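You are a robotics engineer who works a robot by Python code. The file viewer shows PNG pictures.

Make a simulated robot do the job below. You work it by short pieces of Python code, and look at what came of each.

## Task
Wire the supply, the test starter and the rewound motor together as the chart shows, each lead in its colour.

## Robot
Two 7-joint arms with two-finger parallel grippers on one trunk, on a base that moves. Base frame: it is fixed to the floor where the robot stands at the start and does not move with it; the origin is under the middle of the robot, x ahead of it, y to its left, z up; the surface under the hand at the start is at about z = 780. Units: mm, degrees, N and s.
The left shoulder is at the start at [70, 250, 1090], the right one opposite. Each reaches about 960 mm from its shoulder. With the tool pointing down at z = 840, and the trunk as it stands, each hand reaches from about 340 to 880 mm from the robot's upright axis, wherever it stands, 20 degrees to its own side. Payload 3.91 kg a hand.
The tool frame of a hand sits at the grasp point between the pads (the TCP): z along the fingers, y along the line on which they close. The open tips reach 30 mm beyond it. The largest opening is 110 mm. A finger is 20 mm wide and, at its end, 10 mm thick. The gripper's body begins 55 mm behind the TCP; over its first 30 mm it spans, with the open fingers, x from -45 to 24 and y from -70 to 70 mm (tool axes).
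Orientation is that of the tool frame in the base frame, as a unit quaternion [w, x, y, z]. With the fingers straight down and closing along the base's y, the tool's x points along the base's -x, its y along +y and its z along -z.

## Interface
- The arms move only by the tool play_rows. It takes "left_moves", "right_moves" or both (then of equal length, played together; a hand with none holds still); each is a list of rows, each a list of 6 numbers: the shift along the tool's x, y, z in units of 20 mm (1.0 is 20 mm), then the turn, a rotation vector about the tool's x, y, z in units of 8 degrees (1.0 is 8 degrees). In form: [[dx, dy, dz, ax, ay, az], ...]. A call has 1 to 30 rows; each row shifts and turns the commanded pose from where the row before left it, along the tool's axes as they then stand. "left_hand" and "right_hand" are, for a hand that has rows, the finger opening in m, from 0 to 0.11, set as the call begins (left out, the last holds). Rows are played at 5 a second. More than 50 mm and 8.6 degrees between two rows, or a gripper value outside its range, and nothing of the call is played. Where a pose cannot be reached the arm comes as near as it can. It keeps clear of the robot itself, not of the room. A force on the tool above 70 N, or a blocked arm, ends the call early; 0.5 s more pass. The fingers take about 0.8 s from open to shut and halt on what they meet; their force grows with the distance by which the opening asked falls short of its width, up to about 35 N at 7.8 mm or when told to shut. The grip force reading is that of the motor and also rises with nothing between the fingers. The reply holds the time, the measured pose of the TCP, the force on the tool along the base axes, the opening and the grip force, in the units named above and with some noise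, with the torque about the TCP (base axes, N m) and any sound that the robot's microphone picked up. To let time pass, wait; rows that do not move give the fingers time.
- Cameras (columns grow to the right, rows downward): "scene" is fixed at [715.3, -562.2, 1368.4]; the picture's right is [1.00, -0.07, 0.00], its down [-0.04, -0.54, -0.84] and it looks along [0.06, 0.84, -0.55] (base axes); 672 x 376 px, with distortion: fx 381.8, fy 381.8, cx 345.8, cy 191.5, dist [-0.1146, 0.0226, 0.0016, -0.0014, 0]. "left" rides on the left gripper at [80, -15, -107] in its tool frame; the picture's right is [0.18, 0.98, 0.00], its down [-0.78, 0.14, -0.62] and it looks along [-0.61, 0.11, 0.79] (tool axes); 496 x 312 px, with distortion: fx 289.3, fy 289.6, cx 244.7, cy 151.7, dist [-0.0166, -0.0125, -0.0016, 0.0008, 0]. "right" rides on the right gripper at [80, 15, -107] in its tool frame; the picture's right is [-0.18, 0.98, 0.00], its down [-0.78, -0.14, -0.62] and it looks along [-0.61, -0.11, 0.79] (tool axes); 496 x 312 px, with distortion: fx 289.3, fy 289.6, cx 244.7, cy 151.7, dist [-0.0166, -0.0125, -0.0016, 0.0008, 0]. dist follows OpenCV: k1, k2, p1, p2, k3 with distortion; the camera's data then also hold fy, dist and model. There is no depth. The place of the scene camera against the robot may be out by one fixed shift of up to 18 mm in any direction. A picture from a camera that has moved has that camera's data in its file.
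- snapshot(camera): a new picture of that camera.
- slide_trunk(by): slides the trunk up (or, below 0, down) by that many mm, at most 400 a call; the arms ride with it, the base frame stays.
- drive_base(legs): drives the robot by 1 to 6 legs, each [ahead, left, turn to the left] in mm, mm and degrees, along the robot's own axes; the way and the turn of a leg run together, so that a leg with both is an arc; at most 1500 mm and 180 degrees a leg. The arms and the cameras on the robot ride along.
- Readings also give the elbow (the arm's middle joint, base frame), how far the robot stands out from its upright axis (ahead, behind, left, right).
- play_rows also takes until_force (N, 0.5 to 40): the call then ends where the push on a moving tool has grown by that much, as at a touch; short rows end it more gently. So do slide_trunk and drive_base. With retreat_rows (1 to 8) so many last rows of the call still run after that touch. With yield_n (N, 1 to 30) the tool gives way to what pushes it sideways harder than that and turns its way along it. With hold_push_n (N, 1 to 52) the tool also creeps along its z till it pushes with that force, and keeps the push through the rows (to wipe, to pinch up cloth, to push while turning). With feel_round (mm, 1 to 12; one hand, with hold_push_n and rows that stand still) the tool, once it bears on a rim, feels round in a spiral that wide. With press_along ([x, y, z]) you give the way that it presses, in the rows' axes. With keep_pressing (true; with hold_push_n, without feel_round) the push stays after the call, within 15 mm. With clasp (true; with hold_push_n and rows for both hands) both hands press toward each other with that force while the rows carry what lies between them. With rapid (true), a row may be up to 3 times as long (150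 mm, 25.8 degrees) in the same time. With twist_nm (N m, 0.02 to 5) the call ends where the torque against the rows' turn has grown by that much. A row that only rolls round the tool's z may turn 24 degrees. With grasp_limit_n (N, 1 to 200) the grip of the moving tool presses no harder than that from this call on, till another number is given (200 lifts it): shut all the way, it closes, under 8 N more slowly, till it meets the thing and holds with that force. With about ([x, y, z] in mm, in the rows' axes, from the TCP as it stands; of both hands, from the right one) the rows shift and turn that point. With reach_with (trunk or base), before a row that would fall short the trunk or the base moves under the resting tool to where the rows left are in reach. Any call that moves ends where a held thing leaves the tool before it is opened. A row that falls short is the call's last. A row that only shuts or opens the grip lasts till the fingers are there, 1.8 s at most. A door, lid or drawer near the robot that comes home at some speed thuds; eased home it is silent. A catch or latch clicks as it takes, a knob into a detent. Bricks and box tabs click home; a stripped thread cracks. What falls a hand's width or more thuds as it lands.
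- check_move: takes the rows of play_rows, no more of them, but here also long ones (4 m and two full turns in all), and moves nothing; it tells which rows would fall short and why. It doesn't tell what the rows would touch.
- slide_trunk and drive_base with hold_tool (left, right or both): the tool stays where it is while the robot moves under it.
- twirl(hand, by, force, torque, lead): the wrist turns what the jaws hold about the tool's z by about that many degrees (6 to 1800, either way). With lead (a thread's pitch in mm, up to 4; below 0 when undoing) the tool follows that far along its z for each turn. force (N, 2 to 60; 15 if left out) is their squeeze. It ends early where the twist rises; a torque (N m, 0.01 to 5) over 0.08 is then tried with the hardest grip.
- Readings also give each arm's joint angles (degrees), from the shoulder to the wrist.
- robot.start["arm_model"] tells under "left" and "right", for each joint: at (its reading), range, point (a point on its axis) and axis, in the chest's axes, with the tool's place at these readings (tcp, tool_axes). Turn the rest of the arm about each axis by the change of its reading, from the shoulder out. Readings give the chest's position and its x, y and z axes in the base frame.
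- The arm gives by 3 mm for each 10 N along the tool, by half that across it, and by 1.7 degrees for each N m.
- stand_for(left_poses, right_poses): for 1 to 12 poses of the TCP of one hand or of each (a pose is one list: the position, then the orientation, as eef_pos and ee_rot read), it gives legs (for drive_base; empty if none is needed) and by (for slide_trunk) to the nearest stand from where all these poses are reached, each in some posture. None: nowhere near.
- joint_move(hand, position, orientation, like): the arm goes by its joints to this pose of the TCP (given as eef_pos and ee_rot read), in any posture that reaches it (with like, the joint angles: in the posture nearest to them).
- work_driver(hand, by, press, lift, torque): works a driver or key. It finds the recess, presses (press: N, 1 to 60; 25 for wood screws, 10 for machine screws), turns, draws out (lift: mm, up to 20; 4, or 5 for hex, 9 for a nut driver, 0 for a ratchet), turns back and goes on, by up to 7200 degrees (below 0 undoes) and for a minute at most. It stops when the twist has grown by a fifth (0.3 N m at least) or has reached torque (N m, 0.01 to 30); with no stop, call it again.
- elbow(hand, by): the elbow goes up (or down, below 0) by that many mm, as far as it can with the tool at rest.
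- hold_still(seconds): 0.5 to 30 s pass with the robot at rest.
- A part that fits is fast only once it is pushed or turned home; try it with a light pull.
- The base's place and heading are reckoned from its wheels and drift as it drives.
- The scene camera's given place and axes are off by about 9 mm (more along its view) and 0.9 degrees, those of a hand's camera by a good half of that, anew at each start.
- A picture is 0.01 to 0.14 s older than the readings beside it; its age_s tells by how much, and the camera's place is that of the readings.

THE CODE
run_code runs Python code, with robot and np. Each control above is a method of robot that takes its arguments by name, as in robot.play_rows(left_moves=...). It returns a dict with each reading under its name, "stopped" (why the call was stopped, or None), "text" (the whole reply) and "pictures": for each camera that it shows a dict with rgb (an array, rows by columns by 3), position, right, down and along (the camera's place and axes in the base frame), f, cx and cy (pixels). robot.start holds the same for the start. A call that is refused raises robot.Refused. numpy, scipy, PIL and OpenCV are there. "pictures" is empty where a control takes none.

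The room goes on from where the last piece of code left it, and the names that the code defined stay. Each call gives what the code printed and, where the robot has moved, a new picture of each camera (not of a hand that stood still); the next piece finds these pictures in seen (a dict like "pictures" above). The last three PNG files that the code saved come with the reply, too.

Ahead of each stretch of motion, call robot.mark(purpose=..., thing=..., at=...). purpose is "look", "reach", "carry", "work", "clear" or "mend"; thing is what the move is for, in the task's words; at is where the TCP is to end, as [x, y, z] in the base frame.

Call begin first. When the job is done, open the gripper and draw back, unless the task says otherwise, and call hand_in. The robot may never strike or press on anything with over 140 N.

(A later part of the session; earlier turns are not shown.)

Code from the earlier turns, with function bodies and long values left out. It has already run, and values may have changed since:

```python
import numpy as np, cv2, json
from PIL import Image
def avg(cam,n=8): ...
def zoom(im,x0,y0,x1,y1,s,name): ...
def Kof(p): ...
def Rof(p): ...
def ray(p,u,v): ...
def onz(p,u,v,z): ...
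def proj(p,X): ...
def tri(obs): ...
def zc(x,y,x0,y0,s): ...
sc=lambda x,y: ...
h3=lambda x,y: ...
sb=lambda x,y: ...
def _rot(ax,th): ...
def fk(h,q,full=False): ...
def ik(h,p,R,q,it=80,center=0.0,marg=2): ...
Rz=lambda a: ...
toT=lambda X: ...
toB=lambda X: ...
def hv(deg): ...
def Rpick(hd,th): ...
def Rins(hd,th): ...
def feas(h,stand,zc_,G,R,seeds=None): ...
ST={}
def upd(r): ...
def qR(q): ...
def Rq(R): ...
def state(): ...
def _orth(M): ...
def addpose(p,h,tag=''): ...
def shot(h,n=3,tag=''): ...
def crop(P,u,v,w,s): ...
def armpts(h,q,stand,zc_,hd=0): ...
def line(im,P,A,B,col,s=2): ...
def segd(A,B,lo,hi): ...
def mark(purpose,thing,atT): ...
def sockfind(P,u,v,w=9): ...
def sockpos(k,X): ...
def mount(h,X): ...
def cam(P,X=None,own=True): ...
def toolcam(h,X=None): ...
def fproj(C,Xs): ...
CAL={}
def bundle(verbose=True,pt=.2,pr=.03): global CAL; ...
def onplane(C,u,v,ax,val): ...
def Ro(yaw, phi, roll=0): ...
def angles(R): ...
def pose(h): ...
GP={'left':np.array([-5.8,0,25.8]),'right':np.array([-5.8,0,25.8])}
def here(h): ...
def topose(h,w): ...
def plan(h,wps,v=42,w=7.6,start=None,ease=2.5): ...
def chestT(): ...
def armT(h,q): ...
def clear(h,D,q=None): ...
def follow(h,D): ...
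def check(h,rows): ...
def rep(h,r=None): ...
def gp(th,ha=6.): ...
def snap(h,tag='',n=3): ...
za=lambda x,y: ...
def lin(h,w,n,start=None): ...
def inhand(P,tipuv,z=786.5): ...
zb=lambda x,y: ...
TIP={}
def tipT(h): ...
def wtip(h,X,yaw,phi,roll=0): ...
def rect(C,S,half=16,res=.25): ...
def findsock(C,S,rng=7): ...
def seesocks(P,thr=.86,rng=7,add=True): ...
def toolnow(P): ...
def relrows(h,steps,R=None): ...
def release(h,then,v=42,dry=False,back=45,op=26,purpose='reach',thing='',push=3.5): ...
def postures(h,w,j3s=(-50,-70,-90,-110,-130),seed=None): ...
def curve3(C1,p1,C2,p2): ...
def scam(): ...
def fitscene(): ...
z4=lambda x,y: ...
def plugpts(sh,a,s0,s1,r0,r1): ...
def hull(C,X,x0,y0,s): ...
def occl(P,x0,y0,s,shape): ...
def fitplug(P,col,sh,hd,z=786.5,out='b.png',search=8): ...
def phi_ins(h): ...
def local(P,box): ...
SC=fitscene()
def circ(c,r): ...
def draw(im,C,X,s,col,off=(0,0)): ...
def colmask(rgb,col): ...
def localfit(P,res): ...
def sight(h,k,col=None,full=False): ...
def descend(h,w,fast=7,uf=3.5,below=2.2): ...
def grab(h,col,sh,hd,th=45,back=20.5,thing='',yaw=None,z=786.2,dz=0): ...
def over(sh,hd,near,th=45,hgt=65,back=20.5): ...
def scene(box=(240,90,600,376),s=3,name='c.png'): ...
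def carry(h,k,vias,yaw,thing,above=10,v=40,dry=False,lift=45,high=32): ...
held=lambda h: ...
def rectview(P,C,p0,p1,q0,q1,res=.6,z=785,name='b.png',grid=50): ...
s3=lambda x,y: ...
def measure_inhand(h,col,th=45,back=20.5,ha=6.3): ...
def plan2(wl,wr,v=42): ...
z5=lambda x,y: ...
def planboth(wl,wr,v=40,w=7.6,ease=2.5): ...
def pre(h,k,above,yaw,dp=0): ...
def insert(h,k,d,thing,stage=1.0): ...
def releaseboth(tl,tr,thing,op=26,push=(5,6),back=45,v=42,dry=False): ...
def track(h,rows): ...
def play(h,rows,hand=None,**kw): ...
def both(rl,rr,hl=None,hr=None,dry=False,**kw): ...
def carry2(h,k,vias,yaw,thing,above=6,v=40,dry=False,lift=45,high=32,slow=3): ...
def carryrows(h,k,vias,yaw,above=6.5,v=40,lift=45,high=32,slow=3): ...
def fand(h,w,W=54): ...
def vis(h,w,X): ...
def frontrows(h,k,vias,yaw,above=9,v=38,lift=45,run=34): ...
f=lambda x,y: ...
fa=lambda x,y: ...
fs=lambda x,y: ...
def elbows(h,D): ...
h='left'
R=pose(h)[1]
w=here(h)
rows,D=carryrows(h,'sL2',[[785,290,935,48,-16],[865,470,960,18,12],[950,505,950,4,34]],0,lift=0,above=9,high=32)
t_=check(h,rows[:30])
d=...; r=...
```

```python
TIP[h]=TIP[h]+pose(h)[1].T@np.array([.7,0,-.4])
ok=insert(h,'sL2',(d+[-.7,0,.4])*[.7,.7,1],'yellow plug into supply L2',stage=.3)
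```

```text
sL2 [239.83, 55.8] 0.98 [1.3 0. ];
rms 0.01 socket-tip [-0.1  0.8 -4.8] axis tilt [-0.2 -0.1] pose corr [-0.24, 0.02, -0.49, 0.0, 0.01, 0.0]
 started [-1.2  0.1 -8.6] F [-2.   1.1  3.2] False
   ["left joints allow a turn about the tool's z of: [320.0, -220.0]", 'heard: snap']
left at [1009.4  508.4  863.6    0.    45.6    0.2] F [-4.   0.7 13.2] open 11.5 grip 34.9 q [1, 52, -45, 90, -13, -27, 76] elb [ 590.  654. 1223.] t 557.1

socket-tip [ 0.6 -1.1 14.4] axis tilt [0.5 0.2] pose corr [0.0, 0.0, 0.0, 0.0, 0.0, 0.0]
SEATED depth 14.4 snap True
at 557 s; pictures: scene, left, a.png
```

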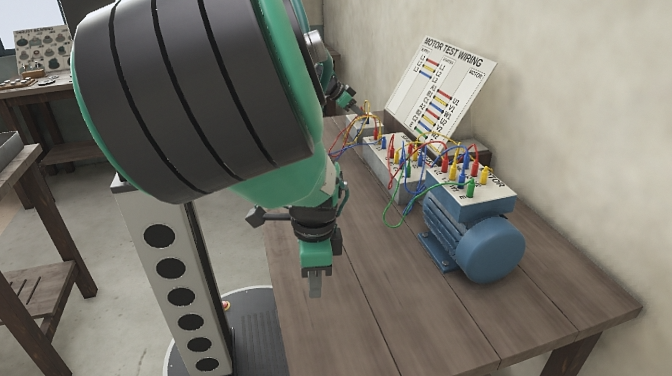

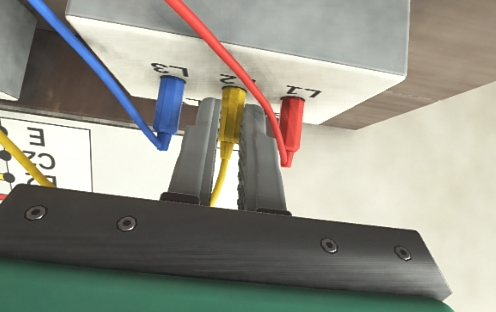

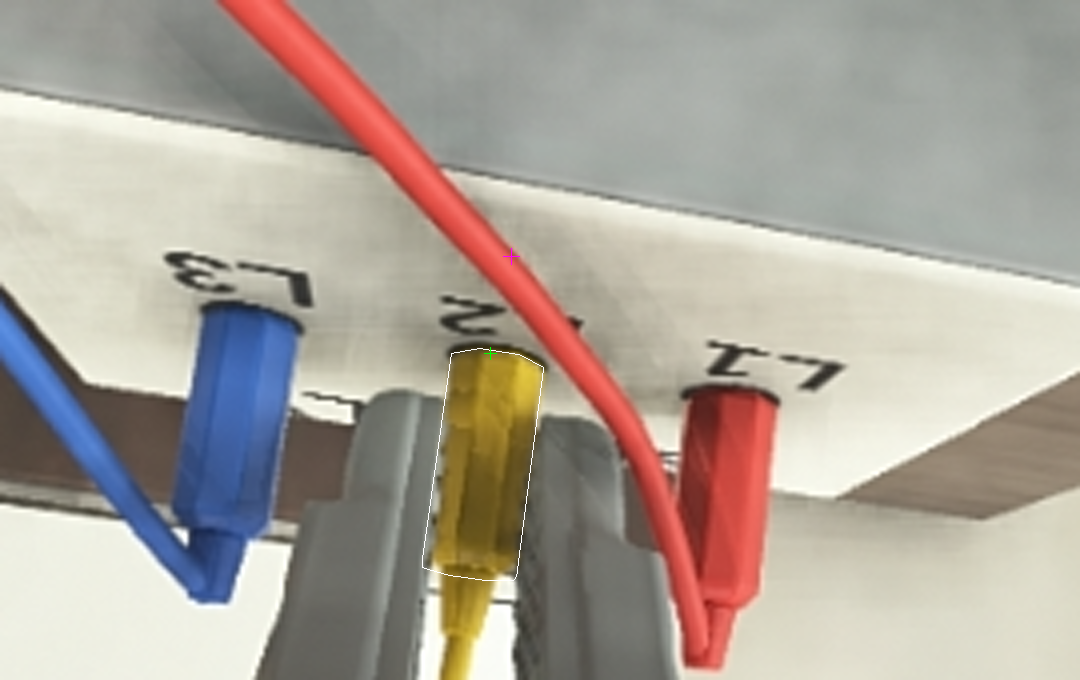

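```python
X=[sockpos(k,CAL) for k in('sL1','sL3','L1','L3','A1','E')]
for w in([765,440,910,-8,34],[765,450,900,-12,36]):print(vis('left',w,X))
then=[[860,500,975,-3,38],[765,445,905,-9,35]]
release('left',then,dry=True,push=4)
```

```text
[[312, 157], [264, 153], [151, 143], [102, 138], [56, 133], [-20, 126]]
[[319, 158], [270, 154], [157, 146], [110, 142], [67, 138], [-2, 132]]
10 {} ([-27.0, 68.0, -45.0, 119.0, -28.0, -39.0, 88.0], np.float64(0.0), 'forearm-motor', 587) every row is in reach
at 557 s; pictures: scene
```

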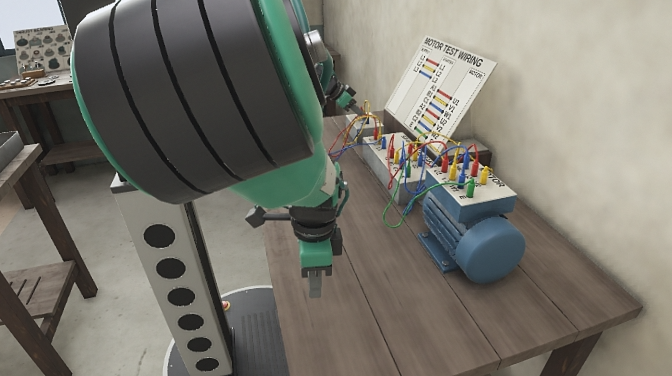

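```python
w=[785,445,915,-15,44];print(vis('left',w,X))
r=release('left',[[870,500,970,-4,44],w],push=4,op=21,purpose='clear',thing=('yellow plug in supply L2','left hand, draw back'))
B=snap('left');Bv=avg('left',6);zoom(Bv['rgb'],0,40,400,200,3,'a.png')
S=avg('scene',8);zoom(S['rgb'],330,95,510,235,7,'c.png')
```

```text
[[340, 121], [287, 116], [170, 109], [123, 105], [81, 101], [14, 96]]
9 {} ([-34.0, 66.0, -37.0, 116.0, -45.0, -30.0, 96.0], np.float64(0.0), 'forearm-motor', 587) every row is in reach
   ["left joints allow a turn about the tool's z of: [290.0, -230.0]"]
left at [786.9 444.9 908.3 -14.7  43.4  -0.3] F [-0.8  1.2 -0.3] open 21.1 grip 0.0 q [-32, 65, -39, 116, -45, -31, 95] elb [ 488.  705. 1316.] t 560.7
at 561 s; pictures: scene, left, a.png, c.png
```

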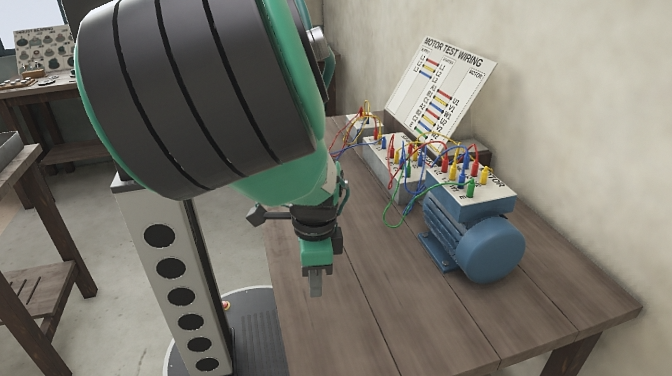

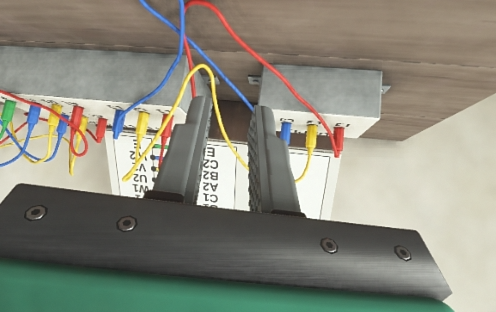

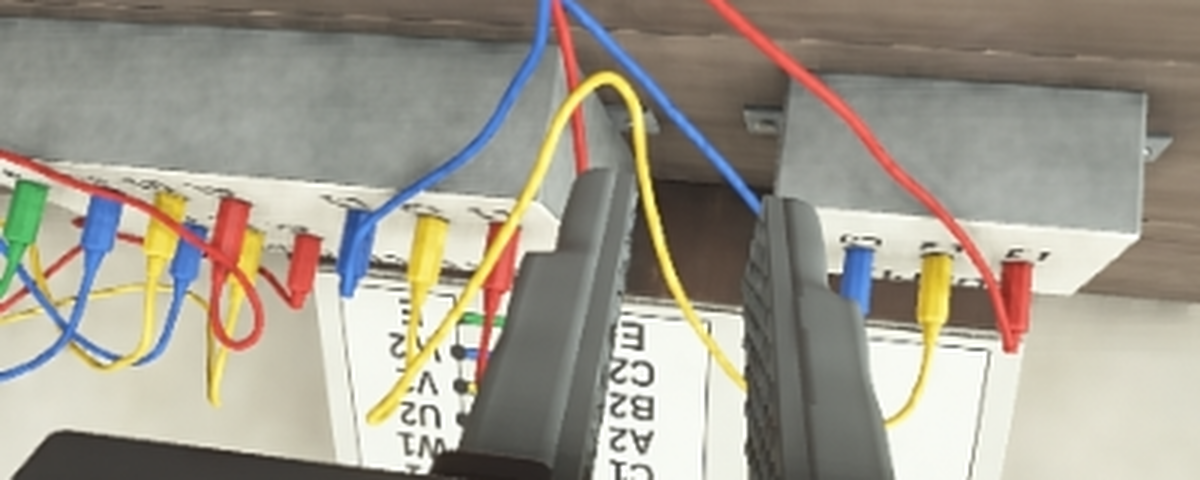

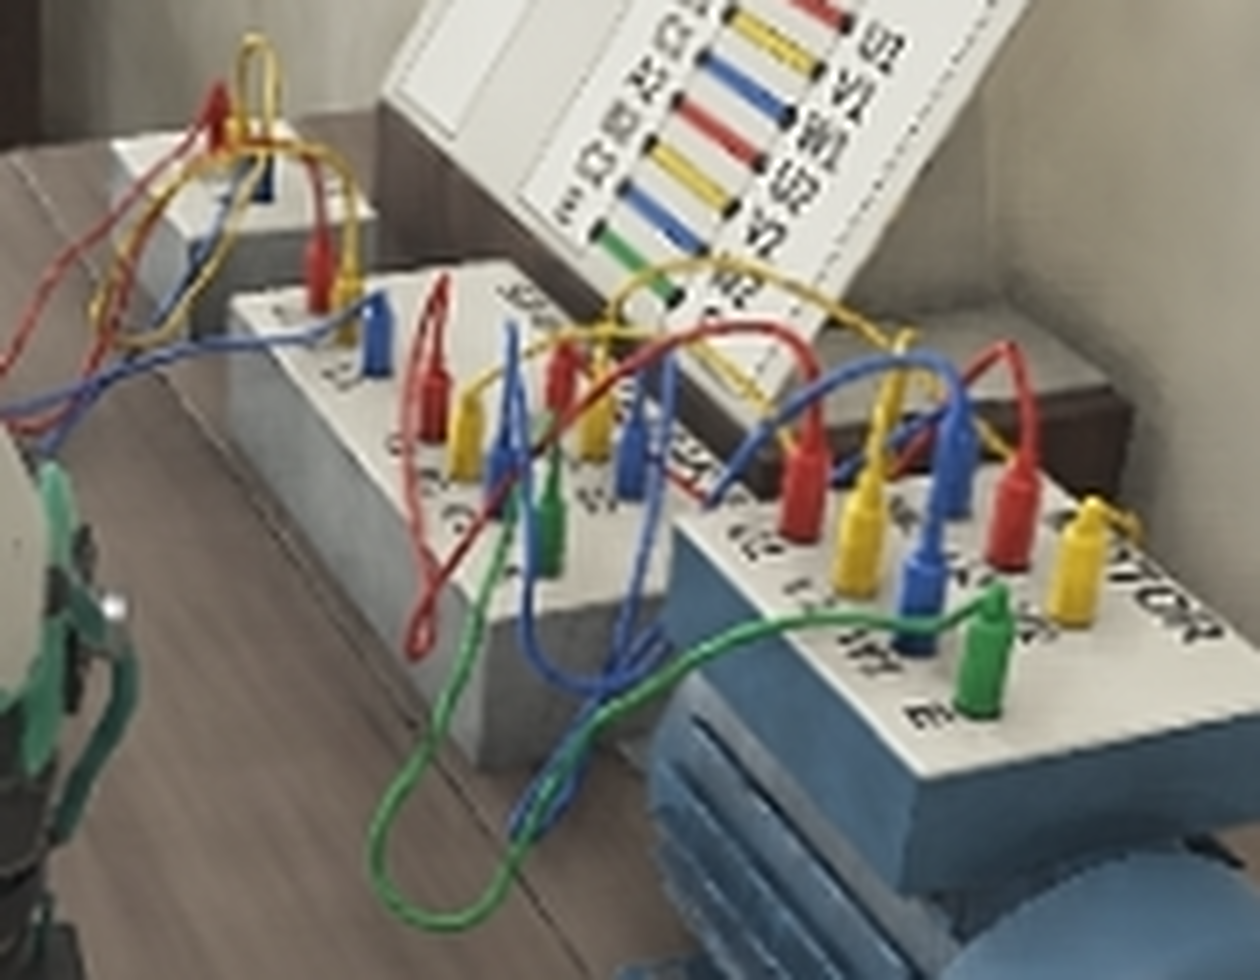

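```python
def ov(P,C,box,s,keys,name,dz=0):
    x0,y0,x1,y1=box;im=cv2.resize(P['rgb'][y0:y1,x0:x1].astype(np.uint8),None,fx=s,fy=s,interpolation=cv2.INTER_CUBIC)
    for k in keys:
        m=np.zeros(im.shape[:2],np.uint8);S_=sockpos(k,CAL)+[0,0,dz];a=np.array([0,0,-1.])
        th=np.radians(np.arange(0,360,30));X=np.array([S_+[6.8*np.cos(t),6.8*np.sin(t),z] for t in th for z in(0,30)])
        cv2.fillConvexPoly(m,hull(C,X,x0,y0,s),1,shift=4);cs,_=cv2.findContours(m,cv2.RETR_LIST,cv2.CHAIN_APPROX_NONE);cv2.drawContours(im,cs,-1,(0,0,0),1)
    Image.fromarray(im).save(name)
ov(Bv,cam(B),(0,80,360,160),4,['E','C1','B1','A1','A2','B2','C2','L3','L2','L1','sL3','sL2','sL1'],'a.png')
ov(S,SC,(370,125,495,205),10,['E','C1','B1','A1','A2','B2','C2','L3','L2','L1','U1','V1','W1','mE','U2','V2','W2'],'c.png')
zoom(S['rgb'],380,30,500,150,8,'b.png')
print(ST['left_opening'],ST['right_opening'],ST['left_ft_force'],ST['right_ft_force'])
```

```text
21.1 20.1 [-1.0, 1.0, -0.3] [0.2, 0.9, 0.3]
at 561 s; pictures: a.png, c.png, b.png
```

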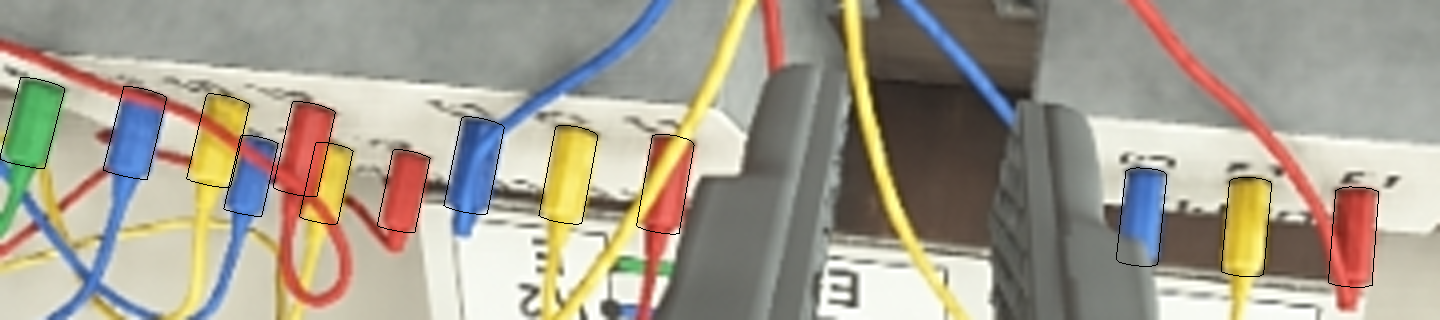

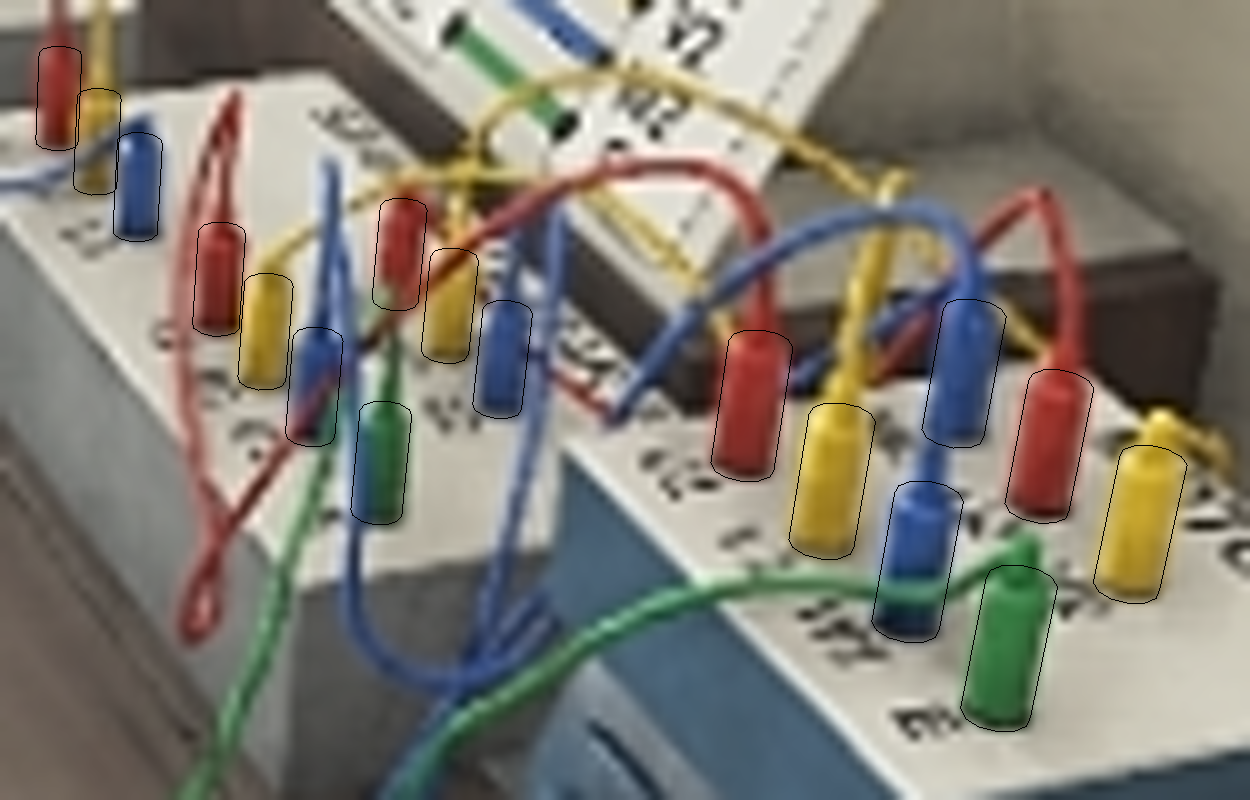

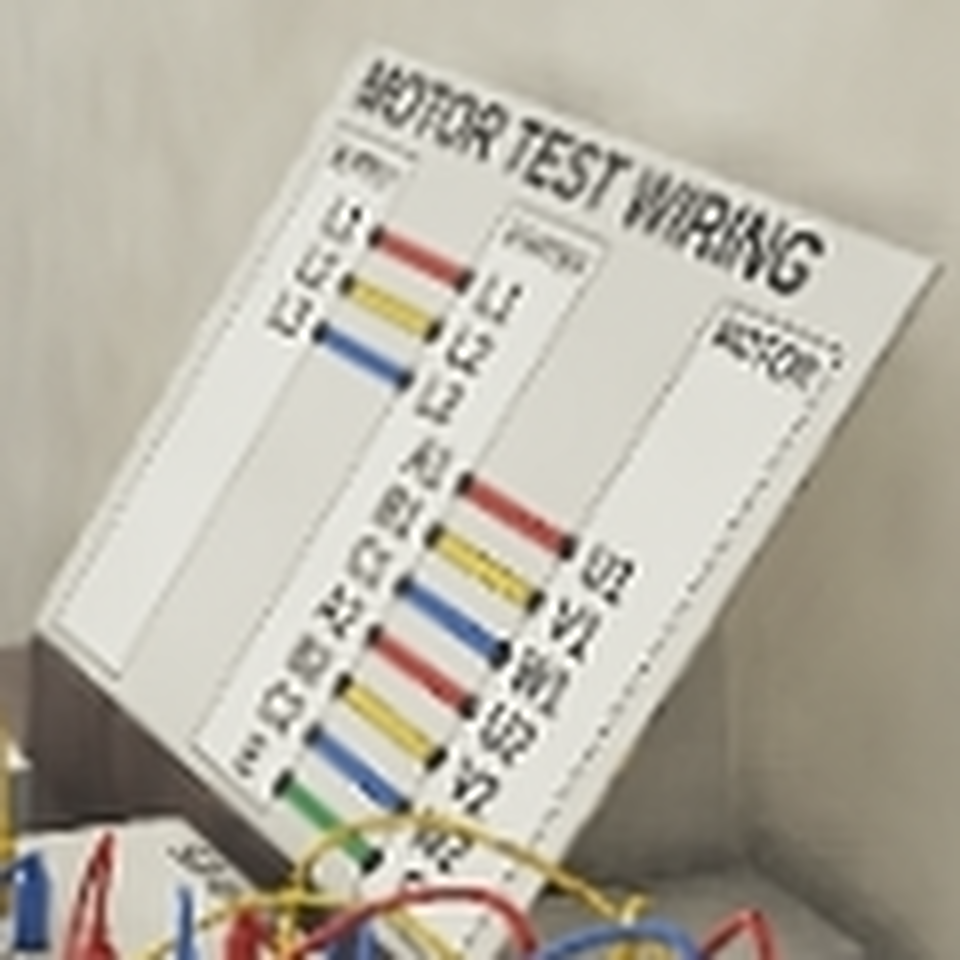

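```python
mark('clear','both hands, open',pose('left')[0])
r=both([[0]*6]*3,[[0]*6]*3,hl=80,hr=80);rep('left',r);rep('right')
```

```text
["left joints allow a turn about the tool's z of: [290.0, -230.0]", "right joints allow a turn about the tool's z of: [180.0, -280.0]"]
left at [785.8 446.2 907.7 -14.8  43.3  -0.1] F [-0.5 -0.1 -0.3] open 79.5 grip 0.0 q [-32, 65, -39, 115, -44, -31, 95] elb [ 488.  707. 1313.] t 562.7
right at [ 664.3 -244.1  857.4   -8.2   -2.9   -0.1] F [-0.  -0.2  0.1] open 80.3 grip 0.1 q [3, 67, -76, 118, 24, -55, 77] elb [ 570. -515. 1303.] t 562.7
at 563 s; pictures: scene, right, left
```

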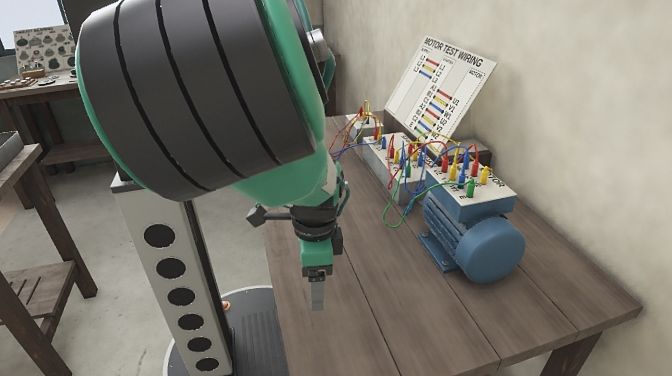

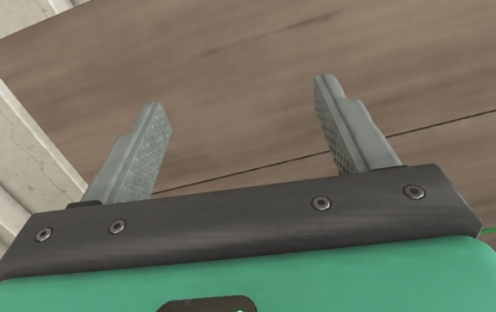

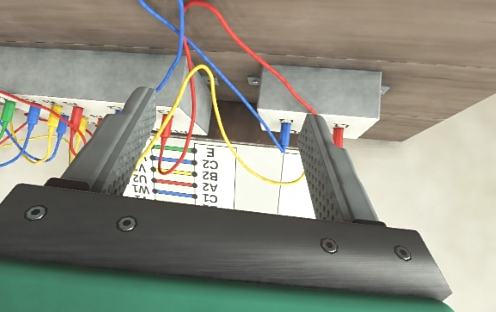

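Request:
hand_in()

```text
Handed in.
```

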